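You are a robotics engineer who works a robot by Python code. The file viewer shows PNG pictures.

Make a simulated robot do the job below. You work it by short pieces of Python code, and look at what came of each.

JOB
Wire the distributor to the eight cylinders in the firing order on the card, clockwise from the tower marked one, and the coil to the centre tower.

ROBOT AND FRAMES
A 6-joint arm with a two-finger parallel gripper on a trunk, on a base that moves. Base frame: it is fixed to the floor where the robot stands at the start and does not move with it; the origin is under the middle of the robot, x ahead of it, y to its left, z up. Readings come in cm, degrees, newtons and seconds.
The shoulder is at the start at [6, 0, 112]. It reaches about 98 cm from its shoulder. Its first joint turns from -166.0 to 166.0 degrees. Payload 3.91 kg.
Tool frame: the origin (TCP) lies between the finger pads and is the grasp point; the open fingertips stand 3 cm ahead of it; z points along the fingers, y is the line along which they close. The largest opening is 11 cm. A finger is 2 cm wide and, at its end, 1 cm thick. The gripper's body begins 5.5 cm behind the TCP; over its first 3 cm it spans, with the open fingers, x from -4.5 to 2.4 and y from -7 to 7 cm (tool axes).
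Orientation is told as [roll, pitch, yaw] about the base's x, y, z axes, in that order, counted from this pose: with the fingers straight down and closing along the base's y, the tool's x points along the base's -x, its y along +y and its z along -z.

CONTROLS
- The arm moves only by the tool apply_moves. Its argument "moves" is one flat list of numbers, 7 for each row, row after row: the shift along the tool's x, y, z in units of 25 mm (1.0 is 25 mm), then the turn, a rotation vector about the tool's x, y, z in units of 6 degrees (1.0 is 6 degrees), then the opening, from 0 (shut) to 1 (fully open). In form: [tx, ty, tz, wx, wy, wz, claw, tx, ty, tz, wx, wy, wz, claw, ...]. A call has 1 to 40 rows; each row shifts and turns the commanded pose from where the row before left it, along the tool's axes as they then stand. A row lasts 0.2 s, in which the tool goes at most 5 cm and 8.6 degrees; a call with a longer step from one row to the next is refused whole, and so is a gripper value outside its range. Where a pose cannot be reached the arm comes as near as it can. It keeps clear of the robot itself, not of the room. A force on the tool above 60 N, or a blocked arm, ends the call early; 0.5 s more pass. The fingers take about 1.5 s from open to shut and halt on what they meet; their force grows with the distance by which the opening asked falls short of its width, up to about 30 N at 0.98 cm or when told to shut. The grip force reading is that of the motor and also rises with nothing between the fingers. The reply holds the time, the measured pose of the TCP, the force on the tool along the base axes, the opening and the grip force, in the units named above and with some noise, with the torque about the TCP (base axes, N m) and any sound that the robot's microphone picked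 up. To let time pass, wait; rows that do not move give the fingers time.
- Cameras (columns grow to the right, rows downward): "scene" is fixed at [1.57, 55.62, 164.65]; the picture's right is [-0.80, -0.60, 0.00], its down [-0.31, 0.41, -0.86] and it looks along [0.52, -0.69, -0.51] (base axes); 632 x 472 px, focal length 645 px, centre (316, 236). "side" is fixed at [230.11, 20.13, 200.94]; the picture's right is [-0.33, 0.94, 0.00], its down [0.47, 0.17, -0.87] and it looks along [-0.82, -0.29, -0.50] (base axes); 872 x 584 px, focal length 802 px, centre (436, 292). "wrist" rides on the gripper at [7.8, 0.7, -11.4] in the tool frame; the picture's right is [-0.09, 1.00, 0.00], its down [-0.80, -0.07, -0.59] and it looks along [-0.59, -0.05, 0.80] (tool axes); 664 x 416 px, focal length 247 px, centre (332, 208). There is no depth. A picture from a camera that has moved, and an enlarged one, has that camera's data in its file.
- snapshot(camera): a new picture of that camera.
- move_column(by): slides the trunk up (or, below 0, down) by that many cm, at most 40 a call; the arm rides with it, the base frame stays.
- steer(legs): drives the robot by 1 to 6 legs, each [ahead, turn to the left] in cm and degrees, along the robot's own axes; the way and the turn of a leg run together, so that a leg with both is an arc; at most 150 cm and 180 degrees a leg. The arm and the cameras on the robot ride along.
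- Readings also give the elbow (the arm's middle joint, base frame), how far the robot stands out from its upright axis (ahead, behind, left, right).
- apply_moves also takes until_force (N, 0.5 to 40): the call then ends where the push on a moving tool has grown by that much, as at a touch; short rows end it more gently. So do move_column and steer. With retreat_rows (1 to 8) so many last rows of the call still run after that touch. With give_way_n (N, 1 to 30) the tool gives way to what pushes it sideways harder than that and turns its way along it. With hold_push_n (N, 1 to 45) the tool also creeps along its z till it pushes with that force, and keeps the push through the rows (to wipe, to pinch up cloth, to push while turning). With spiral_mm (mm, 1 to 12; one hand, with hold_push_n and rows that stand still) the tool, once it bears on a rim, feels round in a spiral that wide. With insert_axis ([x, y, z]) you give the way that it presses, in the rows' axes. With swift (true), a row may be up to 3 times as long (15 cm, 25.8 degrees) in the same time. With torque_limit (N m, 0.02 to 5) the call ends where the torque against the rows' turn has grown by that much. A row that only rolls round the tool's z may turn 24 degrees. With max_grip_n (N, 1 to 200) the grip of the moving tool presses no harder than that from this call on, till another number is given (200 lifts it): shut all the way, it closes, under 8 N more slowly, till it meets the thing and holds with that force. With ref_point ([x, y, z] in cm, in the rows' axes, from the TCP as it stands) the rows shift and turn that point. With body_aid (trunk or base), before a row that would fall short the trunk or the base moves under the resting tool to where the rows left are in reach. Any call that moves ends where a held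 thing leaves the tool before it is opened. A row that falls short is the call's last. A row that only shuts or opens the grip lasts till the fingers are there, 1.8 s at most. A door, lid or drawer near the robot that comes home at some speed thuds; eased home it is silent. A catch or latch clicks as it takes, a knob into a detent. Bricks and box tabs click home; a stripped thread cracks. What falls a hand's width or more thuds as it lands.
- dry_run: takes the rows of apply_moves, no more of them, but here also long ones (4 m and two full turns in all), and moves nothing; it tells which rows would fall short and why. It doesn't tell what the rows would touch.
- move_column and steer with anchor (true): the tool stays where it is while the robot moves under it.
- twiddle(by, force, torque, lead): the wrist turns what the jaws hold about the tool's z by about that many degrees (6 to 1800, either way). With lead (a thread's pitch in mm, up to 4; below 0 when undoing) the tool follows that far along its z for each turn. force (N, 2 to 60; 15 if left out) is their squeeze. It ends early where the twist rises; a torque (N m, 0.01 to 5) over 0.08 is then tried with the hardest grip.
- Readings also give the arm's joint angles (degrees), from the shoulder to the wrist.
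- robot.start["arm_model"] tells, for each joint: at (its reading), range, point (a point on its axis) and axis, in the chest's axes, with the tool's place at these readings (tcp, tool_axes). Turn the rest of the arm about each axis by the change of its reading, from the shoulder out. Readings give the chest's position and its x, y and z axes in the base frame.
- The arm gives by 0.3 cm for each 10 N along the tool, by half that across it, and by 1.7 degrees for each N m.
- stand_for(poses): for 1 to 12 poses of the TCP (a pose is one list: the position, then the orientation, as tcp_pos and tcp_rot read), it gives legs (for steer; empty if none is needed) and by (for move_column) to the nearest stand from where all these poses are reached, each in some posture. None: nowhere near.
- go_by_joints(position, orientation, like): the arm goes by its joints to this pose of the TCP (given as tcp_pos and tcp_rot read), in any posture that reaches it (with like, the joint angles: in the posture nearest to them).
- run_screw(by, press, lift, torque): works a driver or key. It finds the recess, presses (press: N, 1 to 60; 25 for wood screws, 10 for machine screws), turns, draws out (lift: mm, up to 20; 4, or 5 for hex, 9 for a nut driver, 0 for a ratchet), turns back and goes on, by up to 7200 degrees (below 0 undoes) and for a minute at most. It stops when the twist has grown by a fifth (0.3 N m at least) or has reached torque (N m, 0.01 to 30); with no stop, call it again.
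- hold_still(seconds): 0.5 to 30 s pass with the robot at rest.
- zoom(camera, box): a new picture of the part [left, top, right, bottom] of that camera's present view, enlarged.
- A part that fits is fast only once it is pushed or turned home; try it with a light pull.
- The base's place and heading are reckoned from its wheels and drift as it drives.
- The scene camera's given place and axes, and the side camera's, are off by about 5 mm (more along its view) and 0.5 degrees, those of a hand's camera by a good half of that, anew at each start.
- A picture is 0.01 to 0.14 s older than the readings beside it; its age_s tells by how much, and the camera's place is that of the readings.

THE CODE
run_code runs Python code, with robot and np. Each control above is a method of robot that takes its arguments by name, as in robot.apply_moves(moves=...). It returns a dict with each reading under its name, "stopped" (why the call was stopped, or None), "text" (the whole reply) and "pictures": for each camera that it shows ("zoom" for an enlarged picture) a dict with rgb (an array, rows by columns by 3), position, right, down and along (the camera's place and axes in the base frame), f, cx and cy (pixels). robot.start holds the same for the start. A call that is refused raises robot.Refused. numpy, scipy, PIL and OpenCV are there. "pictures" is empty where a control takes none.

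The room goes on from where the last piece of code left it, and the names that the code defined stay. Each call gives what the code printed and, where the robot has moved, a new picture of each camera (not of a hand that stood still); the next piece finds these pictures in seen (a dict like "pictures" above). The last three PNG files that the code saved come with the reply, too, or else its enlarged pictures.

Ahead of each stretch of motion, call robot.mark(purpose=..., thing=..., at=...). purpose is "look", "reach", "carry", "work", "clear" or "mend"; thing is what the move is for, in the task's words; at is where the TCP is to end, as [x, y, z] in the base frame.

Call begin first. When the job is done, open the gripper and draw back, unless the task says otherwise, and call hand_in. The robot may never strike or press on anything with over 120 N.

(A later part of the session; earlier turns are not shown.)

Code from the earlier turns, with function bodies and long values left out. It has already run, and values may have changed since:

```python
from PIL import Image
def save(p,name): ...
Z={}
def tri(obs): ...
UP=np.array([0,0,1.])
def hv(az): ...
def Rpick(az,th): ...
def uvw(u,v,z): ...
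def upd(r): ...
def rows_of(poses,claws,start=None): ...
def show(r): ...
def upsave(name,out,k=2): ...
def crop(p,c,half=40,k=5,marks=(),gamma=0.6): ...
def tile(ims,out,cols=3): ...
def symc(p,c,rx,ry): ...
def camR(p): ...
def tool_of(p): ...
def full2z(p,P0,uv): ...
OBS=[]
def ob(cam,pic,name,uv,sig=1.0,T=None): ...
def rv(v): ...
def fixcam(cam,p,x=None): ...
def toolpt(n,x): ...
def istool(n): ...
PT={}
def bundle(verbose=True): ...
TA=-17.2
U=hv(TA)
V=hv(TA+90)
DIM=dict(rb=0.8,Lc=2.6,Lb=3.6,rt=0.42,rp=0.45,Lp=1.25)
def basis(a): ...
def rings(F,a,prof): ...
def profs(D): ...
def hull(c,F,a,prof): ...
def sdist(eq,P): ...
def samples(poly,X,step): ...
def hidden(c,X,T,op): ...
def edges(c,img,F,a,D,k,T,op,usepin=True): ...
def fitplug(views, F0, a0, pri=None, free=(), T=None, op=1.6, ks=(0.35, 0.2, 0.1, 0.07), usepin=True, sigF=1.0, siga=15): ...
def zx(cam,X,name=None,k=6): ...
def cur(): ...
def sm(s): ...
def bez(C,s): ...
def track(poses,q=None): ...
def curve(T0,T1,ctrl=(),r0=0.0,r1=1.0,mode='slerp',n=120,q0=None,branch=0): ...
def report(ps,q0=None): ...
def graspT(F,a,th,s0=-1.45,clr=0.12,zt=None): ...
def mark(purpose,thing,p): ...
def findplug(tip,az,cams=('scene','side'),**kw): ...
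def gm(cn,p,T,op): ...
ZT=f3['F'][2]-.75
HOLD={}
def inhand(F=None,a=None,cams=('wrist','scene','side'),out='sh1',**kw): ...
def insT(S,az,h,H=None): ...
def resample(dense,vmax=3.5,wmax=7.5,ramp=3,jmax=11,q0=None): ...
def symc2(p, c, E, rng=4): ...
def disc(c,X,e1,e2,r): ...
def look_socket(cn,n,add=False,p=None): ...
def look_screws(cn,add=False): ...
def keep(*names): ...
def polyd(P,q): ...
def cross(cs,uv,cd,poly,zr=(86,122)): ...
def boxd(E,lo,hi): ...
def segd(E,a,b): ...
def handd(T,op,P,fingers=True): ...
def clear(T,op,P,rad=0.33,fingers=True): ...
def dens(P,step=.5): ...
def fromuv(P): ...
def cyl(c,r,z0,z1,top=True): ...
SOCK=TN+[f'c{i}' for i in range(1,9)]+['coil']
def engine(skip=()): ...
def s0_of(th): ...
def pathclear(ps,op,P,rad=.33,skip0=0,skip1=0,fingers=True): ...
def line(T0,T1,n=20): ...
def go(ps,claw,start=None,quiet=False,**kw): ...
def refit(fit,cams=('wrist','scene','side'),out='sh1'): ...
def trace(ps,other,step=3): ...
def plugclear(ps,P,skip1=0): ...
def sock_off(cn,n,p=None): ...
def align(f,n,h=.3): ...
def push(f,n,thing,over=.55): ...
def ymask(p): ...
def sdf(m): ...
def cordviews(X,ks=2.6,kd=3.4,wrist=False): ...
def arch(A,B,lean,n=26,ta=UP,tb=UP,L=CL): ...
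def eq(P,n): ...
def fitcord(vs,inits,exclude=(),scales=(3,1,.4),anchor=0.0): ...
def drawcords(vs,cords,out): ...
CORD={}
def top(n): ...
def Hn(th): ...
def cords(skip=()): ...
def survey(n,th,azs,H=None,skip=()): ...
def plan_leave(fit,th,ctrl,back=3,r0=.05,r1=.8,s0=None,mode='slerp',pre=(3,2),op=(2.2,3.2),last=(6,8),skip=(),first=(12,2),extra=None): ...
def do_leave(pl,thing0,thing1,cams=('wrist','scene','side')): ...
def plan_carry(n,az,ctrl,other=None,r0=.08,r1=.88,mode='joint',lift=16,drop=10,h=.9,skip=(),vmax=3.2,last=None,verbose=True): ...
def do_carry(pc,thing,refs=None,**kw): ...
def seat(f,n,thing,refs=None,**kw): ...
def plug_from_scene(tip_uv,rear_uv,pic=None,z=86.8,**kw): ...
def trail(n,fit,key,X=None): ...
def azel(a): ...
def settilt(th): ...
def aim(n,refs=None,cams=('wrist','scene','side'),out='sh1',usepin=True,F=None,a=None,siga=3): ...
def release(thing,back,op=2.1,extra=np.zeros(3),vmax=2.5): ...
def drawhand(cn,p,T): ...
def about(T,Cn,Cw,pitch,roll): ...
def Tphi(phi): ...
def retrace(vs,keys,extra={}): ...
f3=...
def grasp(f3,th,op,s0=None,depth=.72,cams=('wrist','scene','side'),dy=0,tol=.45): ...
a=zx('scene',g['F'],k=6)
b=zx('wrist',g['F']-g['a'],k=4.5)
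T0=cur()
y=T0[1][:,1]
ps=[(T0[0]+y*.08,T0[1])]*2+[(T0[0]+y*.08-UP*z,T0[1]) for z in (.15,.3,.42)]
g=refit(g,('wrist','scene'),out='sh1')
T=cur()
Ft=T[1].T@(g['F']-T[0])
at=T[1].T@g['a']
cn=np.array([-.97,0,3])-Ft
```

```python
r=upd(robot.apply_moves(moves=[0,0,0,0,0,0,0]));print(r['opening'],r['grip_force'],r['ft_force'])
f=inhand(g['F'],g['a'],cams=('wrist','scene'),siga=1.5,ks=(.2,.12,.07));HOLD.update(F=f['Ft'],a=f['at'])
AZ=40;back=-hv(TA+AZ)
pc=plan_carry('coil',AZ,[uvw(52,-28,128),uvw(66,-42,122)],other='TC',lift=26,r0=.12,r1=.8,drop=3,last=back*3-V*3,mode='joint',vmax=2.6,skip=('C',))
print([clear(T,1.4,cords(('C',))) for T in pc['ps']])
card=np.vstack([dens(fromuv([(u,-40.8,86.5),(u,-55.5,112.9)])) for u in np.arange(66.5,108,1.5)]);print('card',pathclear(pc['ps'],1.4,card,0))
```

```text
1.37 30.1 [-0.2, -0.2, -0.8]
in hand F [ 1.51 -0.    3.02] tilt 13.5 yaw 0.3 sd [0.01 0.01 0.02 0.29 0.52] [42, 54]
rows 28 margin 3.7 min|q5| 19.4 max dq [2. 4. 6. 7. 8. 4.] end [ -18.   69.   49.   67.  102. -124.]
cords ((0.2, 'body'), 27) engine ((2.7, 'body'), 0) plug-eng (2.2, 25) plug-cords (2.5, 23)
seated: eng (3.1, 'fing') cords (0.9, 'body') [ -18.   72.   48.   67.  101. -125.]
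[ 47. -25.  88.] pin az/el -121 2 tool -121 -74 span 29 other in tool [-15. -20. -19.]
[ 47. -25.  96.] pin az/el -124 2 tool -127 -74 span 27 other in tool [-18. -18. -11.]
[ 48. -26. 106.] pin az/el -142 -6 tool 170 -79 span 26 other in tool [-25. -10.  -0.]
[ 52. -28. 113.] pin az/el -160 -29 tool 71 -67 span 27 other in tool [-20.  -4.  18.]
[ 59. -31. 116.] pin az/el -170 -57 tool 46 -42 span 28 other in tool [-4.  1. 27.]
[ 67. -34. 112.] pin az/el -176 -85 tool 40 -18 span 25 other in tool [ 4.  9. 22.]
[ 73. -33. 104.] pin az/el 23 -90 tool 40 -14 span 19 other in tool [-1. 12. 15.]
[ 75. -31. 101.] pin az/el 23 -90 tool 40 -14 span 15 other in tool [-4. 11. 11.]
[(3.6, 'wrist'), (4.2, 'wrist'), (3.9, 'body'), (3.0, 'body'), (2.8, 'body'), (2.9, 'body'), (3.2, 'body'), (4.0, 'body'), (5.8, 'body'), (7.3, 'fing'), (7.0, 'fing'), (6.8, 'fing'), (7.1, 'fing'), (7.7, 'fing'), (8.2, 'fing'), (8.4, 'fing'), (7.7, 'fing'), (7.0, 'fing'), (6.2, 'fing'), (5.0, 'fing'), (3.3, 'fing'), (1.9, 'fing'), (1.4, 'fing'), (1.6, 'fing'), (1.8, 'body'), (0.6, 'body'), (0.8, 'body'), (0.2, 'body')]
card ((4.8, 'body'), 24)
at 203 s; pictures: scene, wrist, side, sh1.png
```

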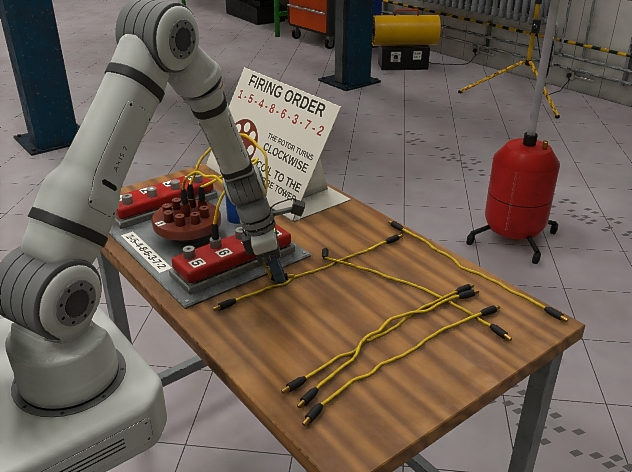

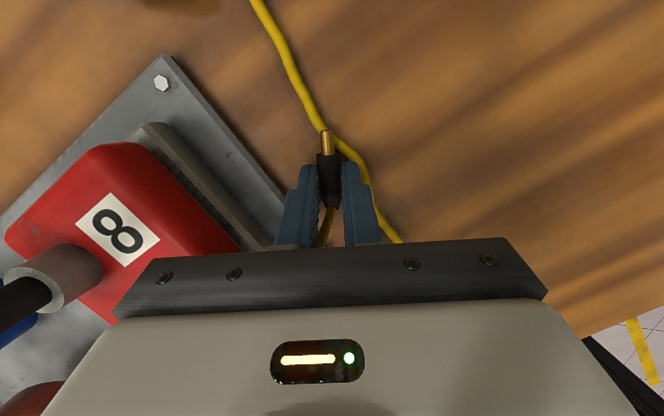

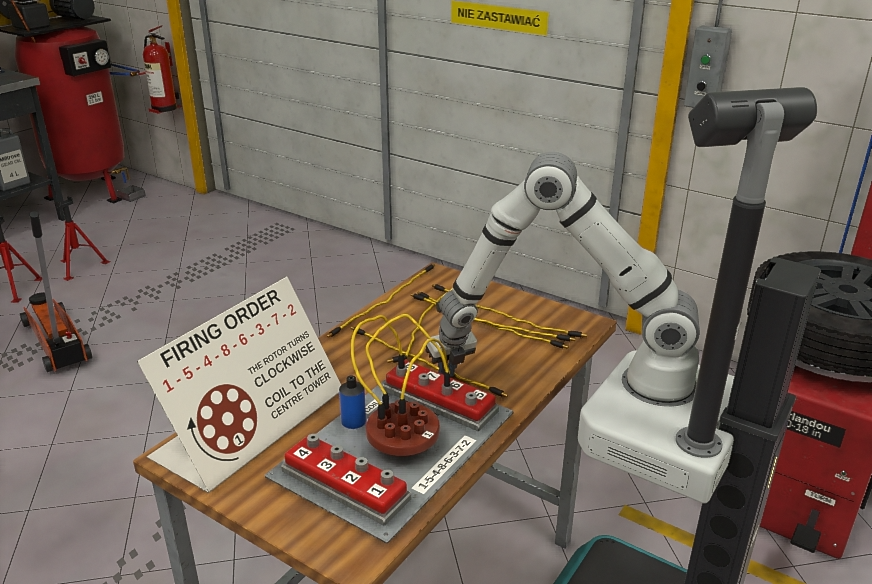

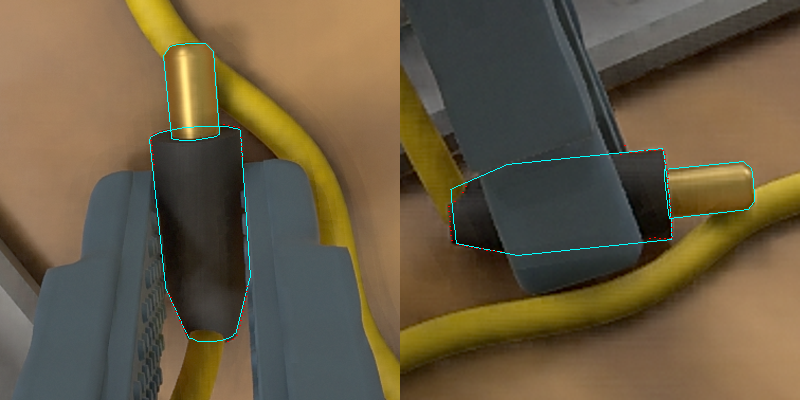

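```python
mark('carry','lead for the coil, coil end',pc['Te'][0])
T0=cur();Th=insT(PT['coil'],TA+AZ,DIM['Lp']+.9);Tm=(Th[0]+UP*9.5+back*4-V*2.5,Th[1])
ps=resample(curve(T0,Tm,[T0[0]+UP*24,uvw(50,-28,123),Tm[0]+UP*7-U*3],.12,.95,mode='joint'),2.6);report(ps);print([clear(T,1.4,cords(('C',)))[0] for T in ps],plugclear(ps,cords(('C',))));trace(ps,'TC',4)
print(robot.dry_run(moves=rows_of(ps,0))['text'])
r=go(ps,0)
vs=cordviews(uvw(68,-26,104));retrace(vs,['8','6'],{'6':[arch(top('c6'),top('T6'),l) for l in (-20,0)]});drawcords(vs,{k:CORD[k] for k in '86'},'sh2')
```

```text
rows 25 margin 1.9 min|q5| 19.4 max dq [ 2.  7. 10.  7.  7.  4.] end [ -15.   78.   16.   73.  113. -101.]
[3.6, 4.2, 3.9, 3.0, 2.8, 3.1, 3.8, 4.9, 6.8, 7.7, 7.3, 6.8, 6.7, 6.9, 7.4, 7.5, 7.3, 7.0, 6.7, 6.3, 5.5, 4.5, 3.8, 3.3, 3.1] (4.1, 21)
[ 47. -25.  88.] pin az/el -121 2 tool -121 -74 span 29 other in tool [-15. -20. -19.]
[ 47. -25.  96.] pin az/el -127 2 tool -130 -74 span 27 other in tool [-19. -17. -11.]
[ 48. -26. 105.] pin az/el -152 -6 tool 176 -82 span 26 other in tool [-26.  -5.   0.]
[ 52. -27. 112.] pin az/el -171 -29 tool 50 -71 span 27 other in tool [-20.   2.  18.]
[ 59. -31. 115.] pin az/el 180 -56 tool 35 -43 span 27 other in tool [-4.  4. 26.]
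[ 67. -34. 115.] pin az/el 176 -82 tool 37 -19 span 27 other in tool [ 7.  9. 22.]
[ 72. -36. 111.] pin az/el 22 -90 tool 40 -14 span 24 other in tool [ 4. 13. 19.]
[ 72. -36. 111.] pin az/el 22 -90 tool 40 -14 span 24 other in tool [ 4. 13. 19.]
every row is in reach
t 209.3 stop None err [-0.02 -0.1  -0.04] [0.15 0.18 0.01] F [-0.3, 0.5, -0.4] Tq [-0.03, -0.01, 0.03] open 1.37 30.1 None
8 [126] [[59.0, -28.0, 97.0], [60.0, -29.0, 102.0], [62.0, -29.0, 107.0], [66.0, -29.0, 110.0], [70.0, -30.0, 111.0], [74.0, -30.0, 109.0], [77.0, -27.0, 106.0], [79.0, -24.0, 103.0], [78.0, -20.0, 100.0]]
6 [119, 119, 119] [[59.0, -15.0, 97.0], [59.0, -15.0, 102.0], [60.0, -15.0, 107.0], [61.0, -15.0, 112.0], [65.0, -16.0, 114.0], [69.0, -17.0, 112.0], [73.0, -18.0, 109.0], [74.0, -19.0, 105.0], [75.0, -21.0, 100.0]]
at 209 s; pictures: scene, wrist, side, sh2.png
```

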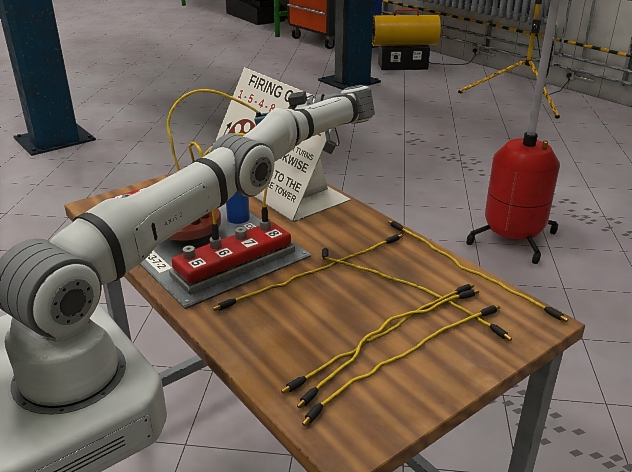

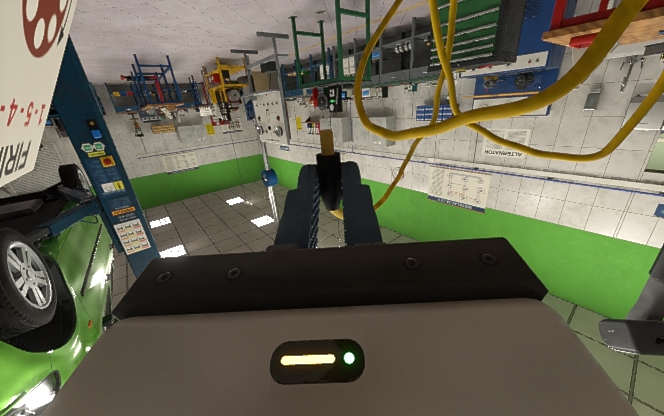

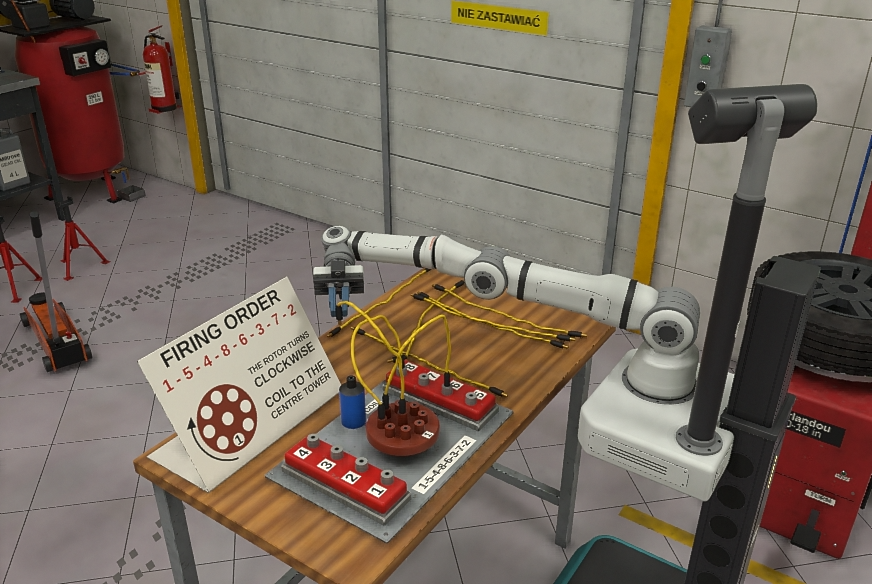

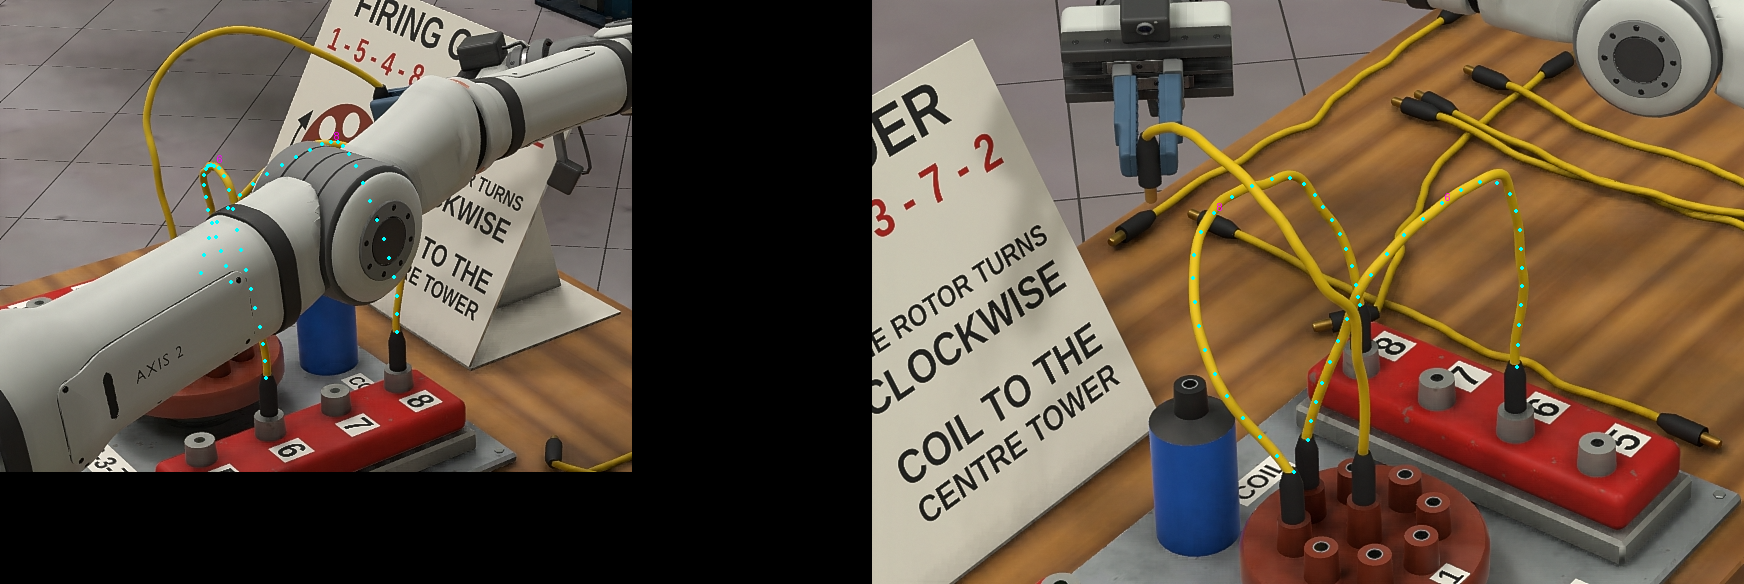

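```python
T0=cur();ps=resample(curve(T0,Th,[T0[0]-UP*6,Th[0]+UP*1.5+back*2-V*1.5]),1.5,ramp=2);report(ps);print([clear(T,1.4,cords(('C',)))[0] for T in ps],plugclear(ps,engine(),0))
r=go(ps,0,until_force=5)
f=aim('coil',['coil'],cams=('wrist','side'))
a=zx('scene',PT['coil'],k=4);b=zx('side',PT['coil']+UP*3,k=5);tile([Image.fromarray(a['rgb']),Image.fromarray(b['rgb'])],'sh2',2)
```

```text
rows 10 margin 2.1 min|q5| 101.5 max dq [1. 1. 5. 1. 2. 3.] end [ -18.   70.   49.   67.  102. -124.]
[3.7, 3.4, 3.1, 3.1, 3.3, 3.6, 3.7, 2.8, 2.4, 2.3] (0.9, 9)
t 214.6 stop None err [ 0.11 -0.03 -0.  ] [-0.34 -0.2  -0.08] F [0.1, -0.4, 0.1] Tq [-0.01, 0.02, -0.03] open 1.37 30.1 None
refs [] shift [0. 0. 0.]
in hand [1.59 0.01 2.89] 14.7 tip-socket [ 0.02 -0.09  0.85] lean [ 1.4 -0.1] [96, 63] [0.03 0.01 0.01 0.26 0.66]
at 215 s; pictures: scene, wrist, side, sh1.png, sh2.png
```

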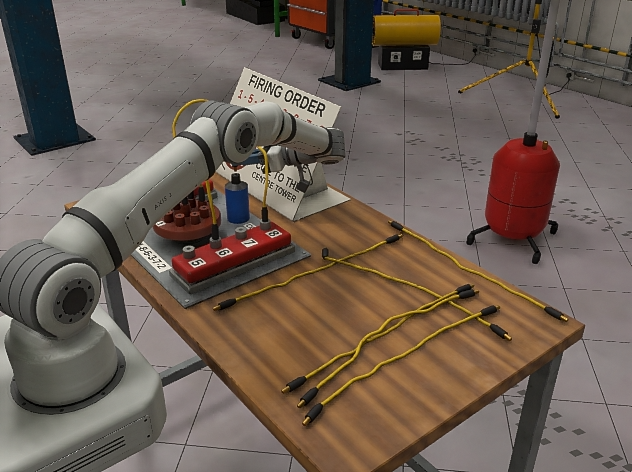

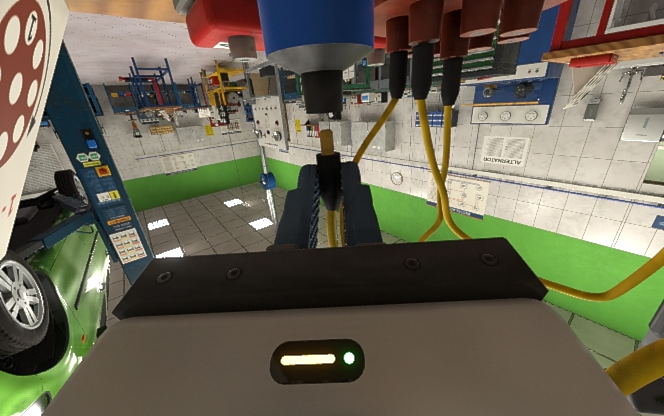

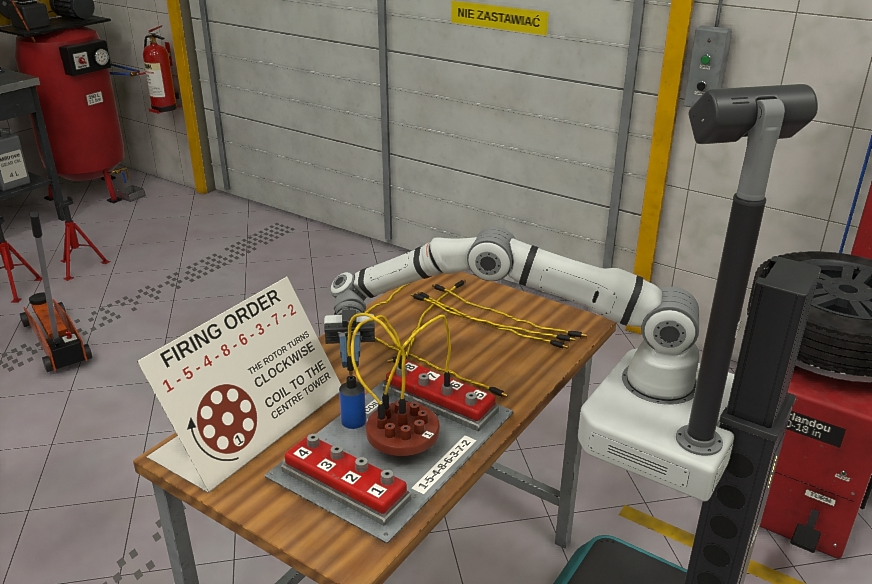

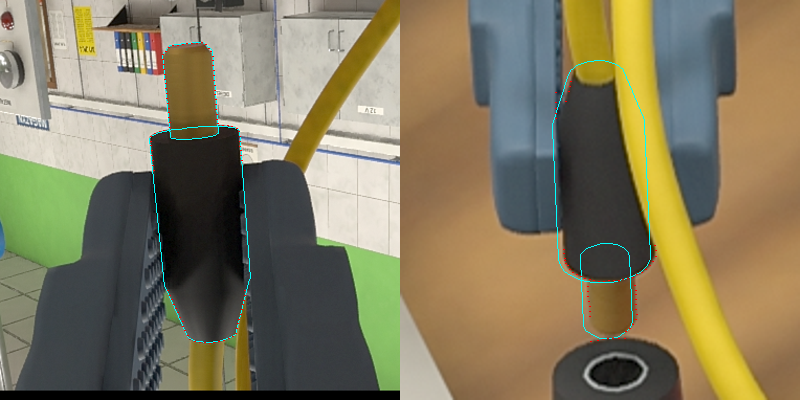

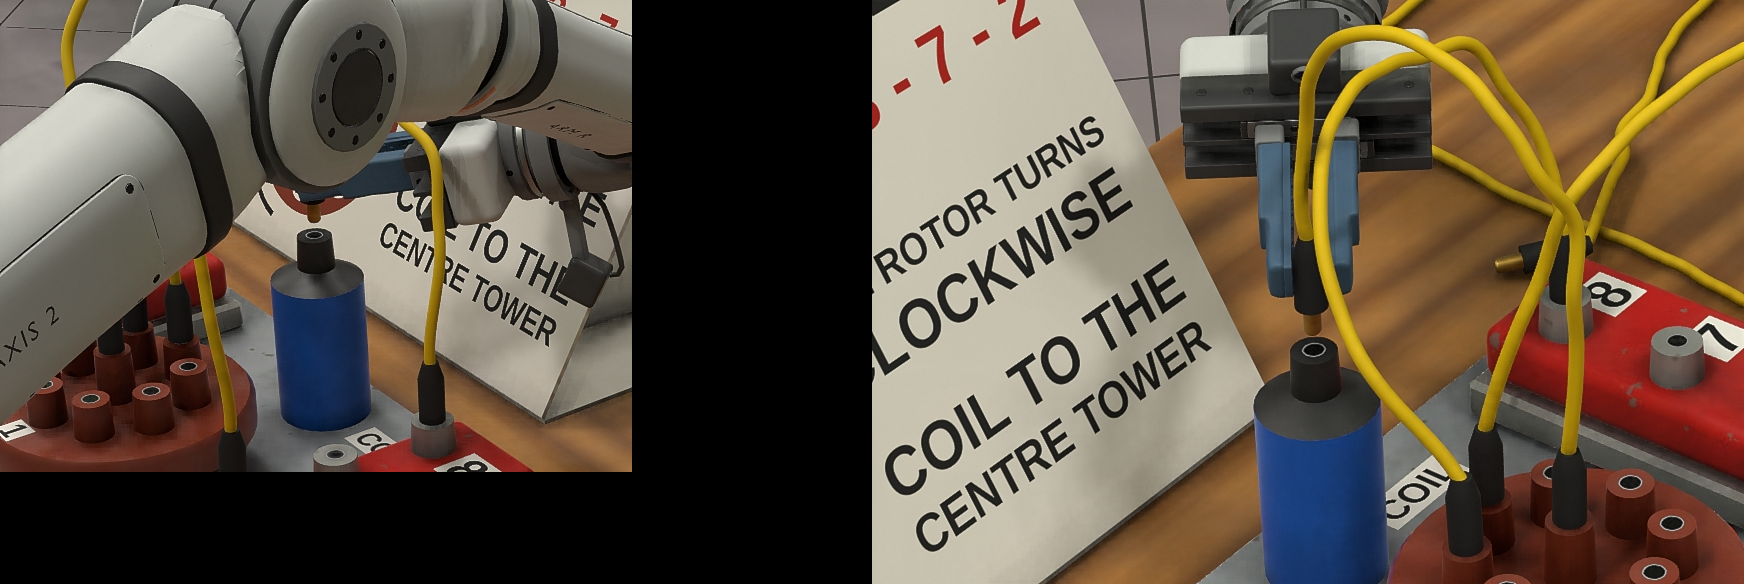

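```python
f_=aim('coil',cams=('scene','side'),out='sh2',F=f['F'],a=f['a'],siga=.7)
f=aim('coil',['coil'],F=f['F'],a=f['a'])
for cn in ('scene','side'): print(cn,sock_off(cn,'coil'))
```

```text
in hand [1.53 0.09 2.9 ] 14.0 tip-socket [-0.   -0.    0.91] lean [0.6 0. ] [45, 94] [0.01 0.01 0.01 0.32 0.65]
refs [] shift [0. 0. 0.]
in hand [1.57 0.   2.91] 14.7 tip-socket [ 0.05 -0.08  0.87] lean [ 1.3 -0.1] [96, 45, 63] [0.01 0.01 0.01 0.21 0.45]
scene (array([-0.07, -0.02]), np.float64(0.19804247081382503))
side (array([-0.02,  0.03]), np.float64(0.18100471322090755))
at 215 s; pictures: sh2.png, sh1.png
```

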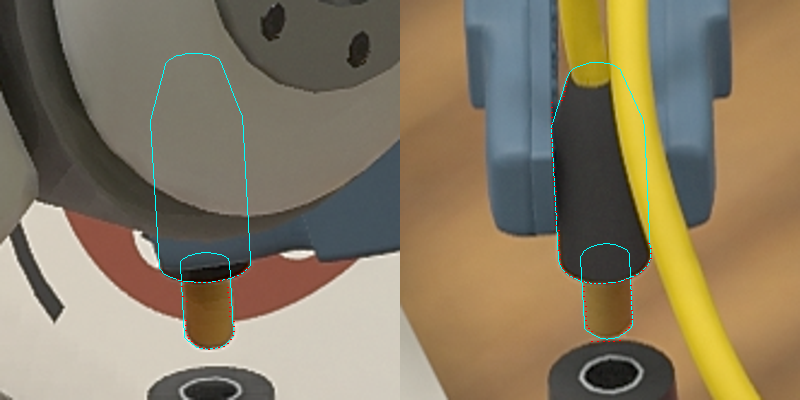

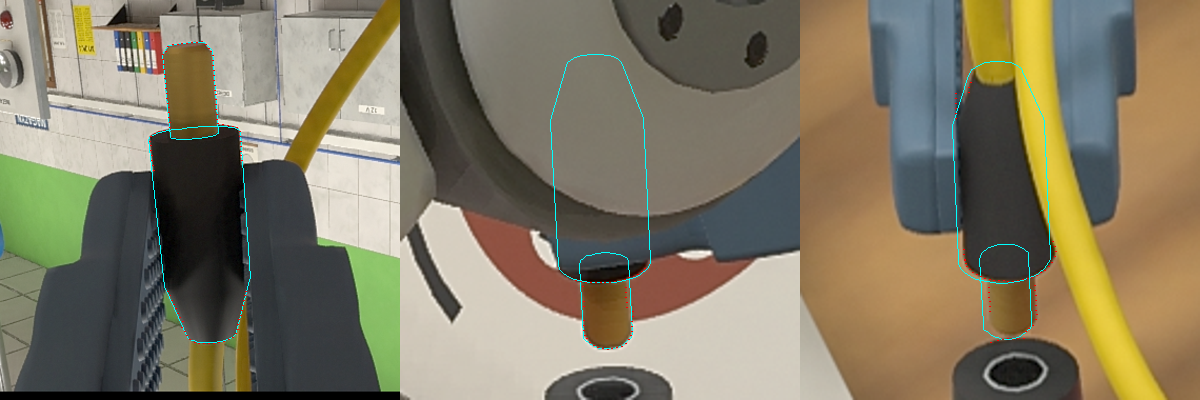

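```python
for n in SOCK:
    X,e=tri([(fixcam(o[0],o[1]),o[3]) for o in OBS if o[2]==n and o[0]!='wrist']);print(n,X-PT[n],end='; ')
    if n=='coil': PT[n]=X
ok=push(f_,'coil','push plug into the coil')
```

```text
TC [-0. -0.  0.]; T1 [0. 0. 0.]; T2 [-0. -0. -0.]; T7 [0.01 0.01 0.  ]; T3 [0.01 0.01 0.  ]; T6 [0. 0. 0.]; T8 [-0. -0.  0.]; T4 [-0. -0. -0.]; T5 [0. 0. 0.]; c1 [ 0.  0. -0.]; c2 [-0.   -0.   -0.01]; c3 [-0.   -0.   -0.01]; c4 [-0. -0. -0.]; c5 [ 0.   -0.01 -0.01]; c6 [-0.01 -0.01  0.  ]; c7 [-0.02 -0.    0.01]; c8 [-0.    0.    0.01]; coil [0.01 0.   0.  ]; t 215.8 stop None err [ 0.03 -0.04  0.16] [ 0.08 -0.23  0.12] F [0.7, -0.6, 3.2] Tq [0.03, -0.11, -0.04] open 1.37 30.1 None
t 217.6 stop None err [-0.1   0.02  0.59] [-0.02 -0.71 -0.02] F [1.0, -1.2, 12.0] Tq [0.14, -0.29, 0.0] open 1.37 30.2 snap
in hand F [1.71 0.01 2.83] tilt 16.1 yaw -0.0 sd [0.06 0.02 0.02 0.65 1.74] [43, 20, 21]
face [-0.16 -0.1  -0.09] [  6.3 -86.5] SNAP
at 218 s; pictures: scene, wrist, side, sh1.png
```

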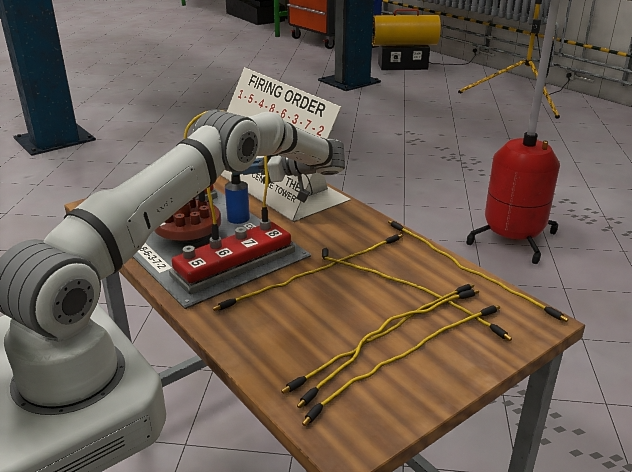

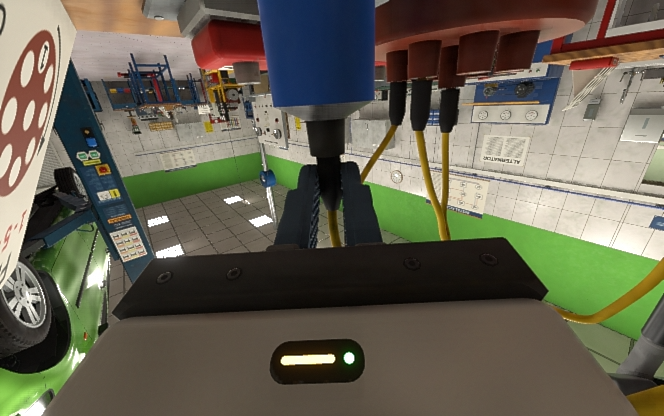

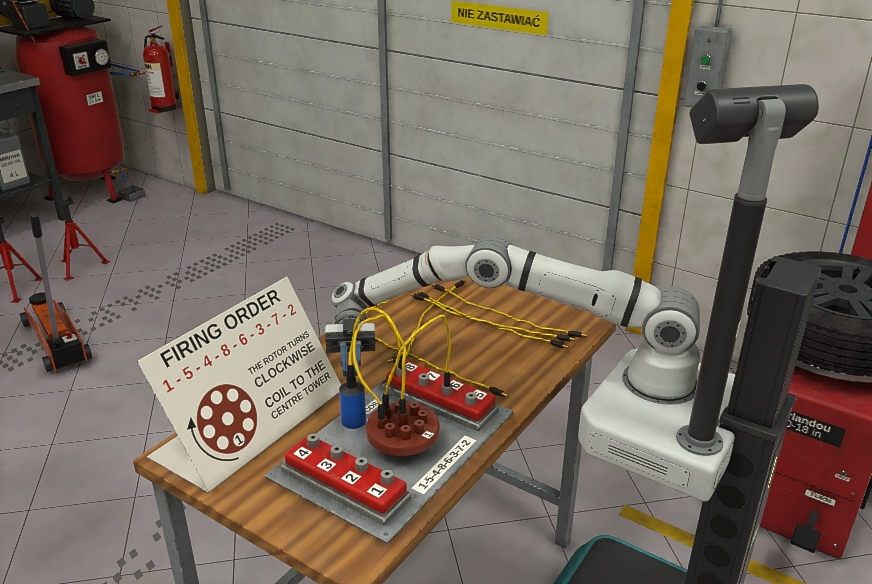

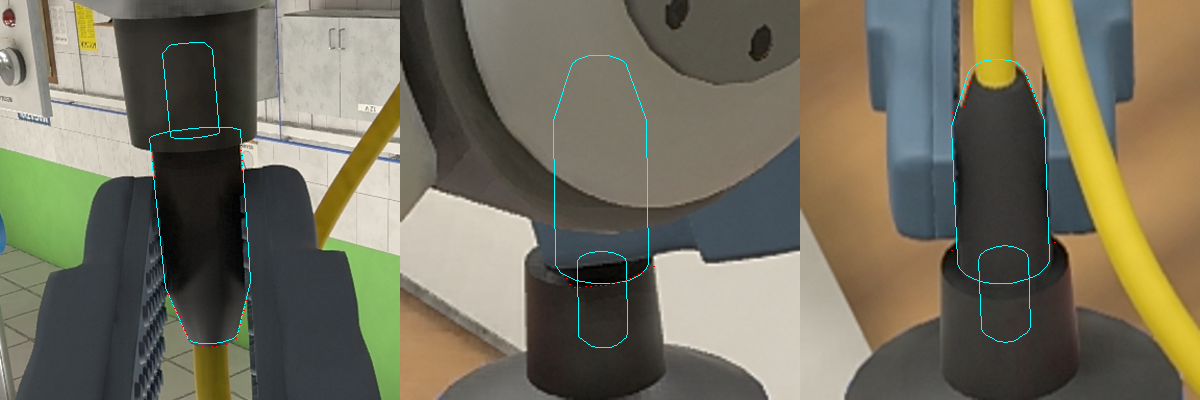

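```python
for th in (15,20,25,30): survey('c4',th,(-108,-114,-120),skip=('C',))
for th in (15,20): survey('c3',th,(-115,-122),skip=('C',))
a=zx('scene',uvw(17,-10,86),k=4.5);b=zx('scene',uvw(18,-45,86),k=4.5);c=zx('side',uvw(20,-28,86),k=3.6)
tile([Image.fromarray(x['rgb']) for x in (a,b)],'sh1',2);save(c,'sh2.png');Z['a']=a
```

```text
c4 15 -108 eng (-0.9, 'cam') noF (-0.9, 'cam') cord (7.6, 'body') [-63.  71.  58. -84.  74. 127.]
c4 15 -114 eng (0.5, 'cam') noF (0.5, 'cam') cord (8.6, 'body') [-63.  75.  49. -79.  79. 123.]
c4 15 -120 eng (1.4, 'fing') noF (1.4, 'body') cord (9.5, 'body') [-63.  81.  36. -75.  86. 117.]
c4 20 -108 eng (-1.1, 'cam') noF (-1.1, 'cam') cord (7.3, 'body') [-62.  69.  59. -79.  71. 125.]
c4 20 -114 eng (0.5, 'cam') noF (0.5, 'cam') cord (8.3, 'body') [-62.  73.  50. -75.  77. 121.]
c4 20 -120 eng (1.7, 'fing') noF (2.0, 'cam') cord (9.2, 'body') [-62.  79.  38. -71.  84. 116.]
c4 25 -108 eng (-0.1, 'cam') noF (-0.1, 'cam') cord (7.1, 'body') [-62.  68.  60. -75.  68. 122.]
c4 25 -114 eng (1.1, 'cam') noF (1.1, 'cam') cord (8.0, 'body') [-62.  71.  51. -70.  74. 119.]
c4 25 -120 eng (2.0, 'fing') noF (2.5, 'cam') cord (8.9, 'body') [-62.  77.  40. -66.  81. 115.]
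c4 30 -108 eng (1.2, 'cam') noF (1.2, 'cam') cord (6.9, 'body') [-61.  66.  60. -70.  65. 118.]
c4 30 -114 eng (2.1, 'cam') noF (2.1, 'cam') cord (7.7, 'body') [-61.  70.  51. -65.  72. 116.]
c4 30 -120 eng (2.2, 'fing') noF (3.3, 'cam') cord (8.6, 'body') [-61.  75.  41. -62.  79. 113.]
c3 15 -115 eng (0.7, 'cam') noF (0.7, 'cam') cord (9.8, 'fing') [-68.  71.  58. -76.  83. 129.]
c3 15 -122 eng (1.3, 'fing') noF (1.4, 'body') cord (9.8, 'fing') [-67.  76.  47. -72.  90. 124.]
c3 20 -115 eng (0.8, 'cam') noF (0.8, 'cam') cord (9.8, 'fing') [-67.  69.  59. -73.  80. 127.]
c3 20 -122 eng (1.7, 'fing') noF (2.1, 'body') cord (9.9, 'fing') [-67.  74.  49. -68.  87. 124.]
at 218 s; pictures: sh1.png, sh2.png
```

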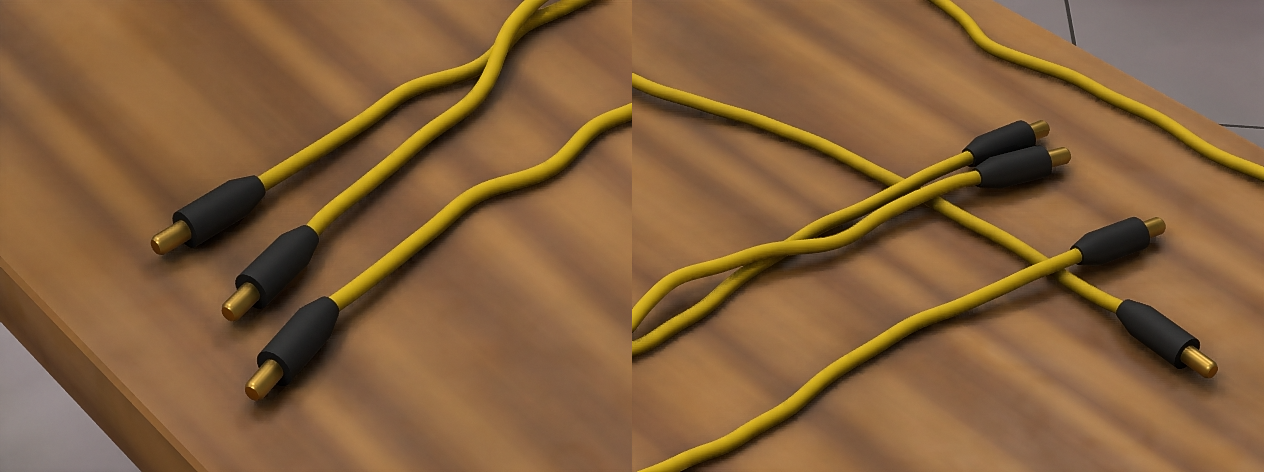

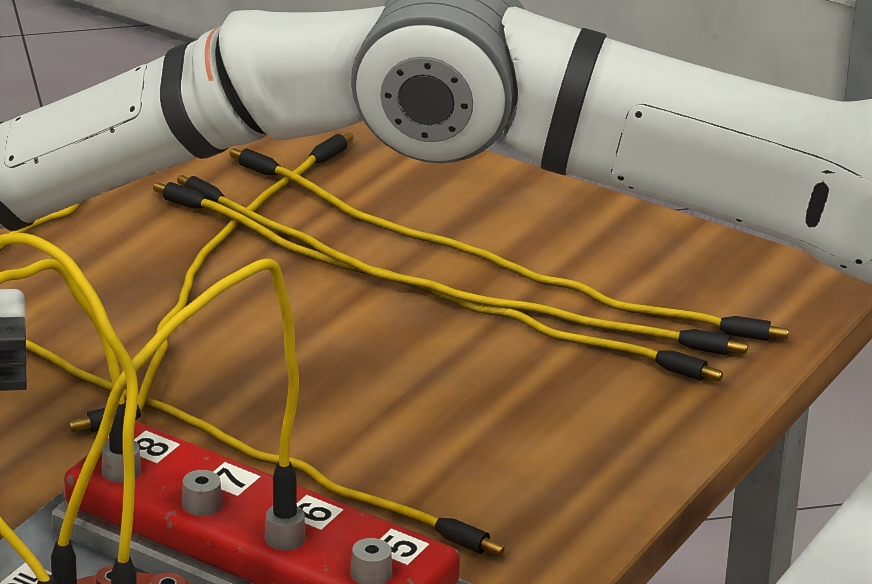

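```python
fit=plug_from_scene((224,315),(315,232),Z['a'])
CORD['C']=eq(np.vstack([top('TC'),fromuv([(76,-15.5,105),(77,-17,112),(76,-22,116.5),(75,-28,114),(74.5,-31,108)]),top('coil')]),26)
vs=cordviews(uvw(72,-24,106),wrist=True);retrace(vs[:2],['C']);drawcords(vs,CORD,'sh2')
CORD['8']=dens(fromuv([[59.4,-28.3,97.4],[59.8,-29.2,102.1],[61.4,-30.6,106.5],[65.2,-31.1,109.1],[69.9,-31,110.1],[74.4,-29.5,109.2],[77.6,-27,106.6],[78.9,-23.9,103.2],[78.2,-20.8,99.6],[78,-20.4,98.4]]));CORD['8']=eq(CORD['8'],26)
pl=plan_leave(fit,50,[uvw(52,-41,104),uvw(36,-32,110)],op=(2.3,2.6),mode='joint',back=2.5,first=(6,0),r0=.12,r1=.9,last=(4,8))
print([clear(T,2.3,cords())[0] for T in pl['ps']],pathclear(pl['ps'],2.3,card,0))
```

```text
F [50.8  -3.56 86.82] [88.3 -0.2] sd [0.01 0.01 0.01 0.3  0.38] [81, 89]
uv [15.54 -5.78 86.82] az 105.5
C [215] [[75.0, -17.0, 99.0], [74.0, -17.0, 104.0], [74.0, -17.0, 109.0], [76.0, -19.0, 112.0], [78.0, -23.0, 114.0], [77.0, -27.0, 114.0], [74.0, -29.0, 112.0], [72.0, -31.0, 108.0], [74.0, -31.0, 104.0]]
rows 29 margin 5.7 min|q5| 74.9 max dq [3. 3. 4. 5. 4. 6.] end [ 15.  47. 105. -23.  75. -14.]
cords ((2.3, 'fing'), 5) engine ((5.4, 'fing'), 5) end cords (32.9, 'wrist') end eng (29.5, 'wrist')
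[[-17.0, 73.0, 46.0, 67.0, 102.0, -125.0], [-6.0, 69.0, 47.0, 57.0, 109.0, -117.0], [-0.0, 59.0, 59.0, 38.0, 106.0, -93.0], [3.0, 52.0, 69.0, 20.0, 103.0, -67.0], [6.0, 46.0, 82.0, 0.0, 98.0, -41.0], [12.0, 44.0, 101.0, -21.0, 82.0, -15.0]]
[1.1, 1.7, 2.8, 3.7, 2.6, 2.4, 3.8, 5.4, 7.0, 8.4, 10.0, 11.6, 13.4, 15.1, 16.8, 18.4, 20.1, 21.9, 23.1, 23.9, 24.9, 26.2, 27.8, 29.2, 30.7, 31.4, 32.2, 32.5, 32.6] ((3.3, 'body'), 1)
at 218 s; pictures: sh1.png, sh2.png
```

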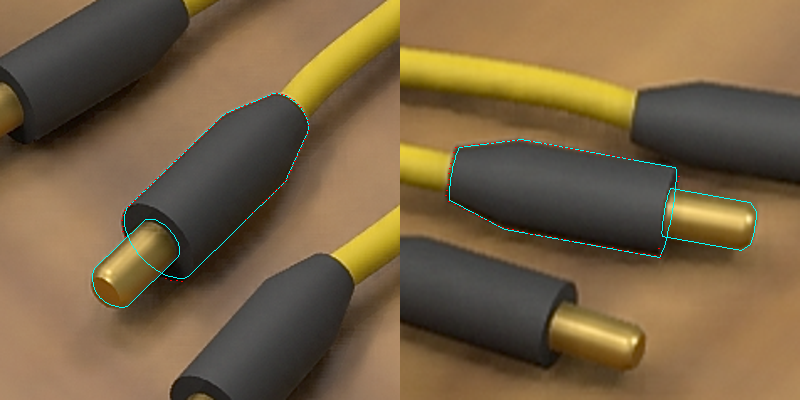

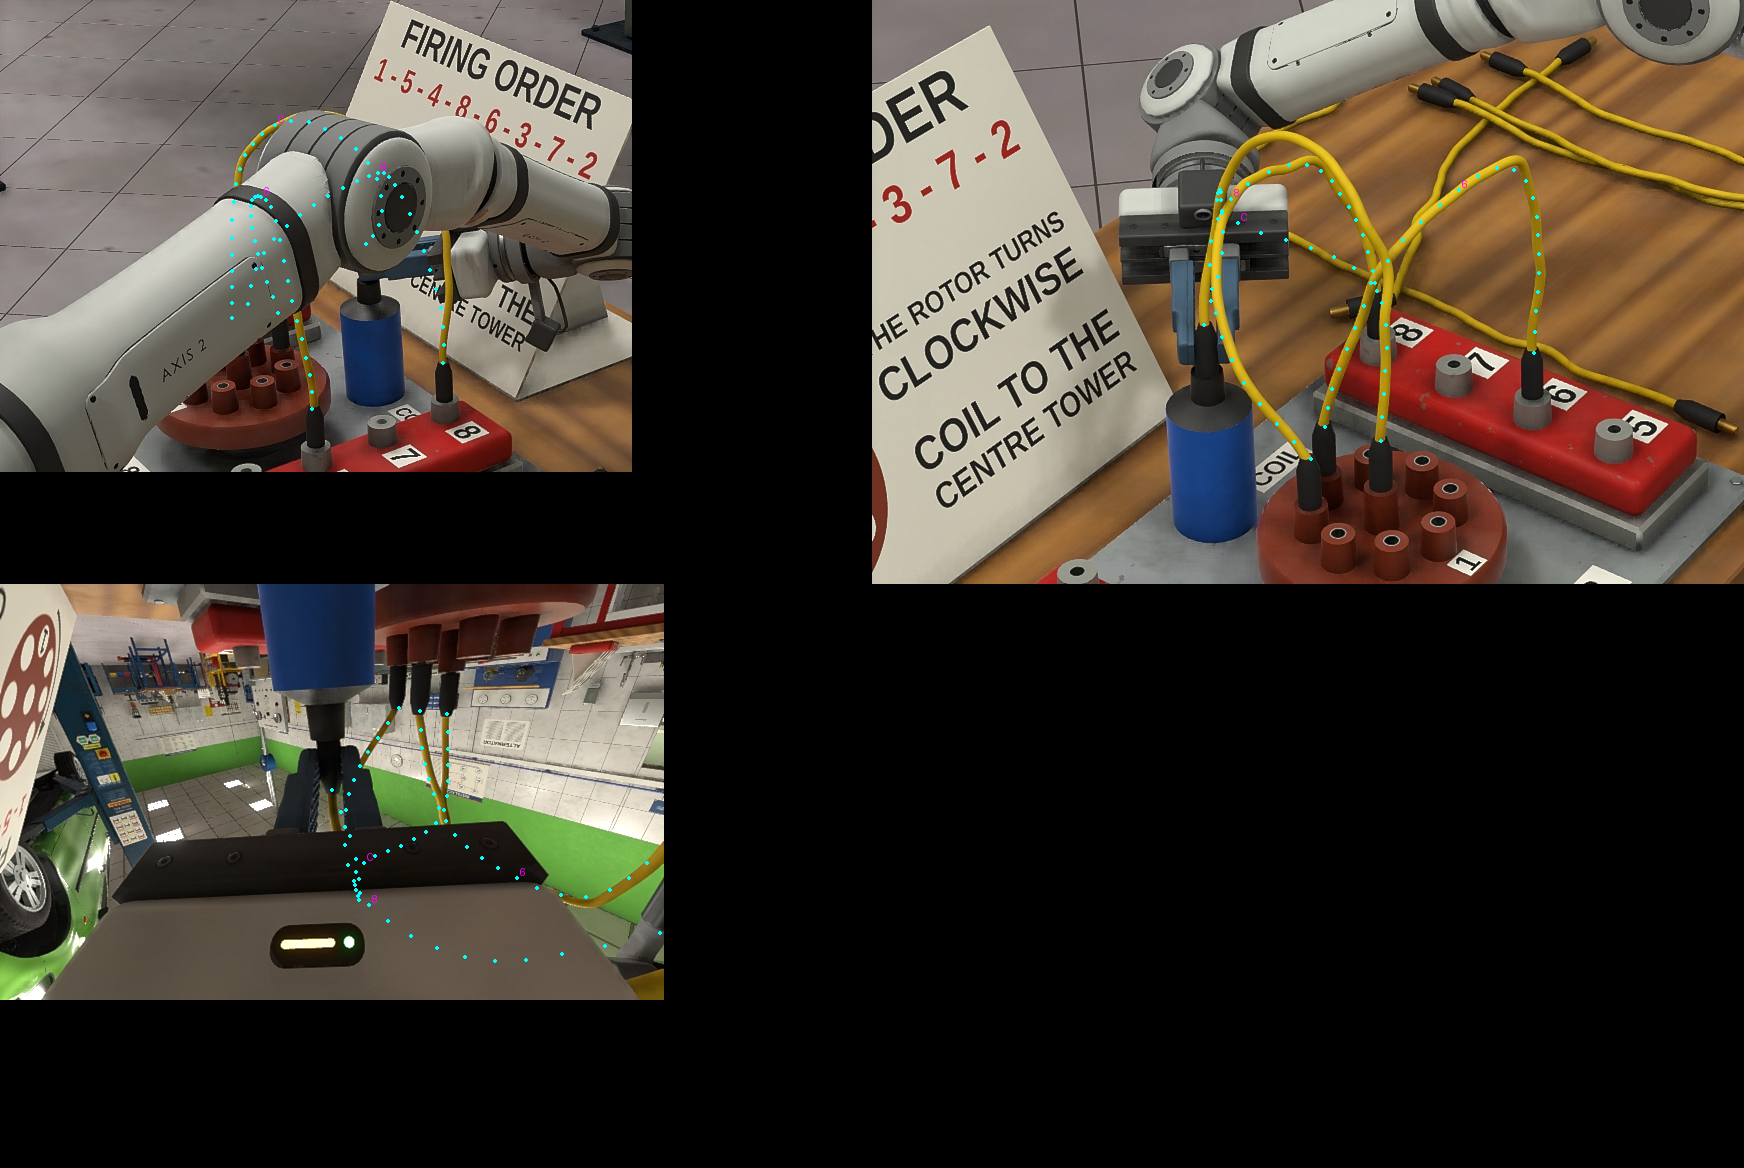

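```python
pl['ops']=np.minimum(pl['ops'],2.3)
f3=do_leave(pl,'lead for the coil, coil end','lead for cylinder 4, distributor end')
vs=cordviews(uvw(70,-22,104));retrace(vs,['8','6','C'],{'C':[arch(top('TC'),top('coil'),l) for l in (0,15)]});drawcords(vs,CORD,'sh2')
```

```text
t 218.6 stop None err [-0.02  0.07  0.02] [ 0.23  0.04 -0.07] F [0.3, 0.5, 0.1] Tq [0.0, -0.02, 0.02] open 2.26 0.0 None
t 224.8 stop None err [-0.19  0.16  0.23] [ 0.19  0.17 -0.03] F [-0.1, -0.4, 0.0] Tq [0.01, 0.01, 0.01] open 2.26 0.1 None
moved [-0.03 -0.04  0.01] F [50.78 -3.59 86.83] [88.8  0.3] [109, 76, 87] [0.01 0.01 0.01 0.17 0.37]
8 [60] [[59.0, -28.0, 97.0], [60.0, -29.0, 102.0], [61.0, -30.0, 106.0], [64.0, -31.0, 109.0], [69.0, -31.0, 110.0], [72.0, -31.0, 107.0], [74.0, -30.0, 103.0], [76.0, -26.0, 100.0], [77.0, -22.0, 99.0]]
6 [132] [[59.0, -15.0, 97.0], [60.0, -15.0, 102.0], [60.0, -15.0, 106.0], [60.0, -15.0, 111.0], [63.0, -17.0, 113.0], [66.0, -19.0, 110.0], [68.0, -20.0, 106.0], [71.0, -21.0, 103.0], [74.0, -22.0, 99.0]]
C [183, 223, 224] [[75.0, -17.0, 99.0], [71.0, -19.0, 101.0], [69.0, -20.0, 105.0], [68.0, -22.0, 109.0], [66.0, -26.0, 111.0], [66.0, -30.0, 112.0], [69.0, -32.0, 111.0], [73.0, -31.0, 108.0], [75.0, -31.0, 104.0]]
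at 225 s; pictures: scene, wrist, side, sh1.png, wz.png, sh2.png
```

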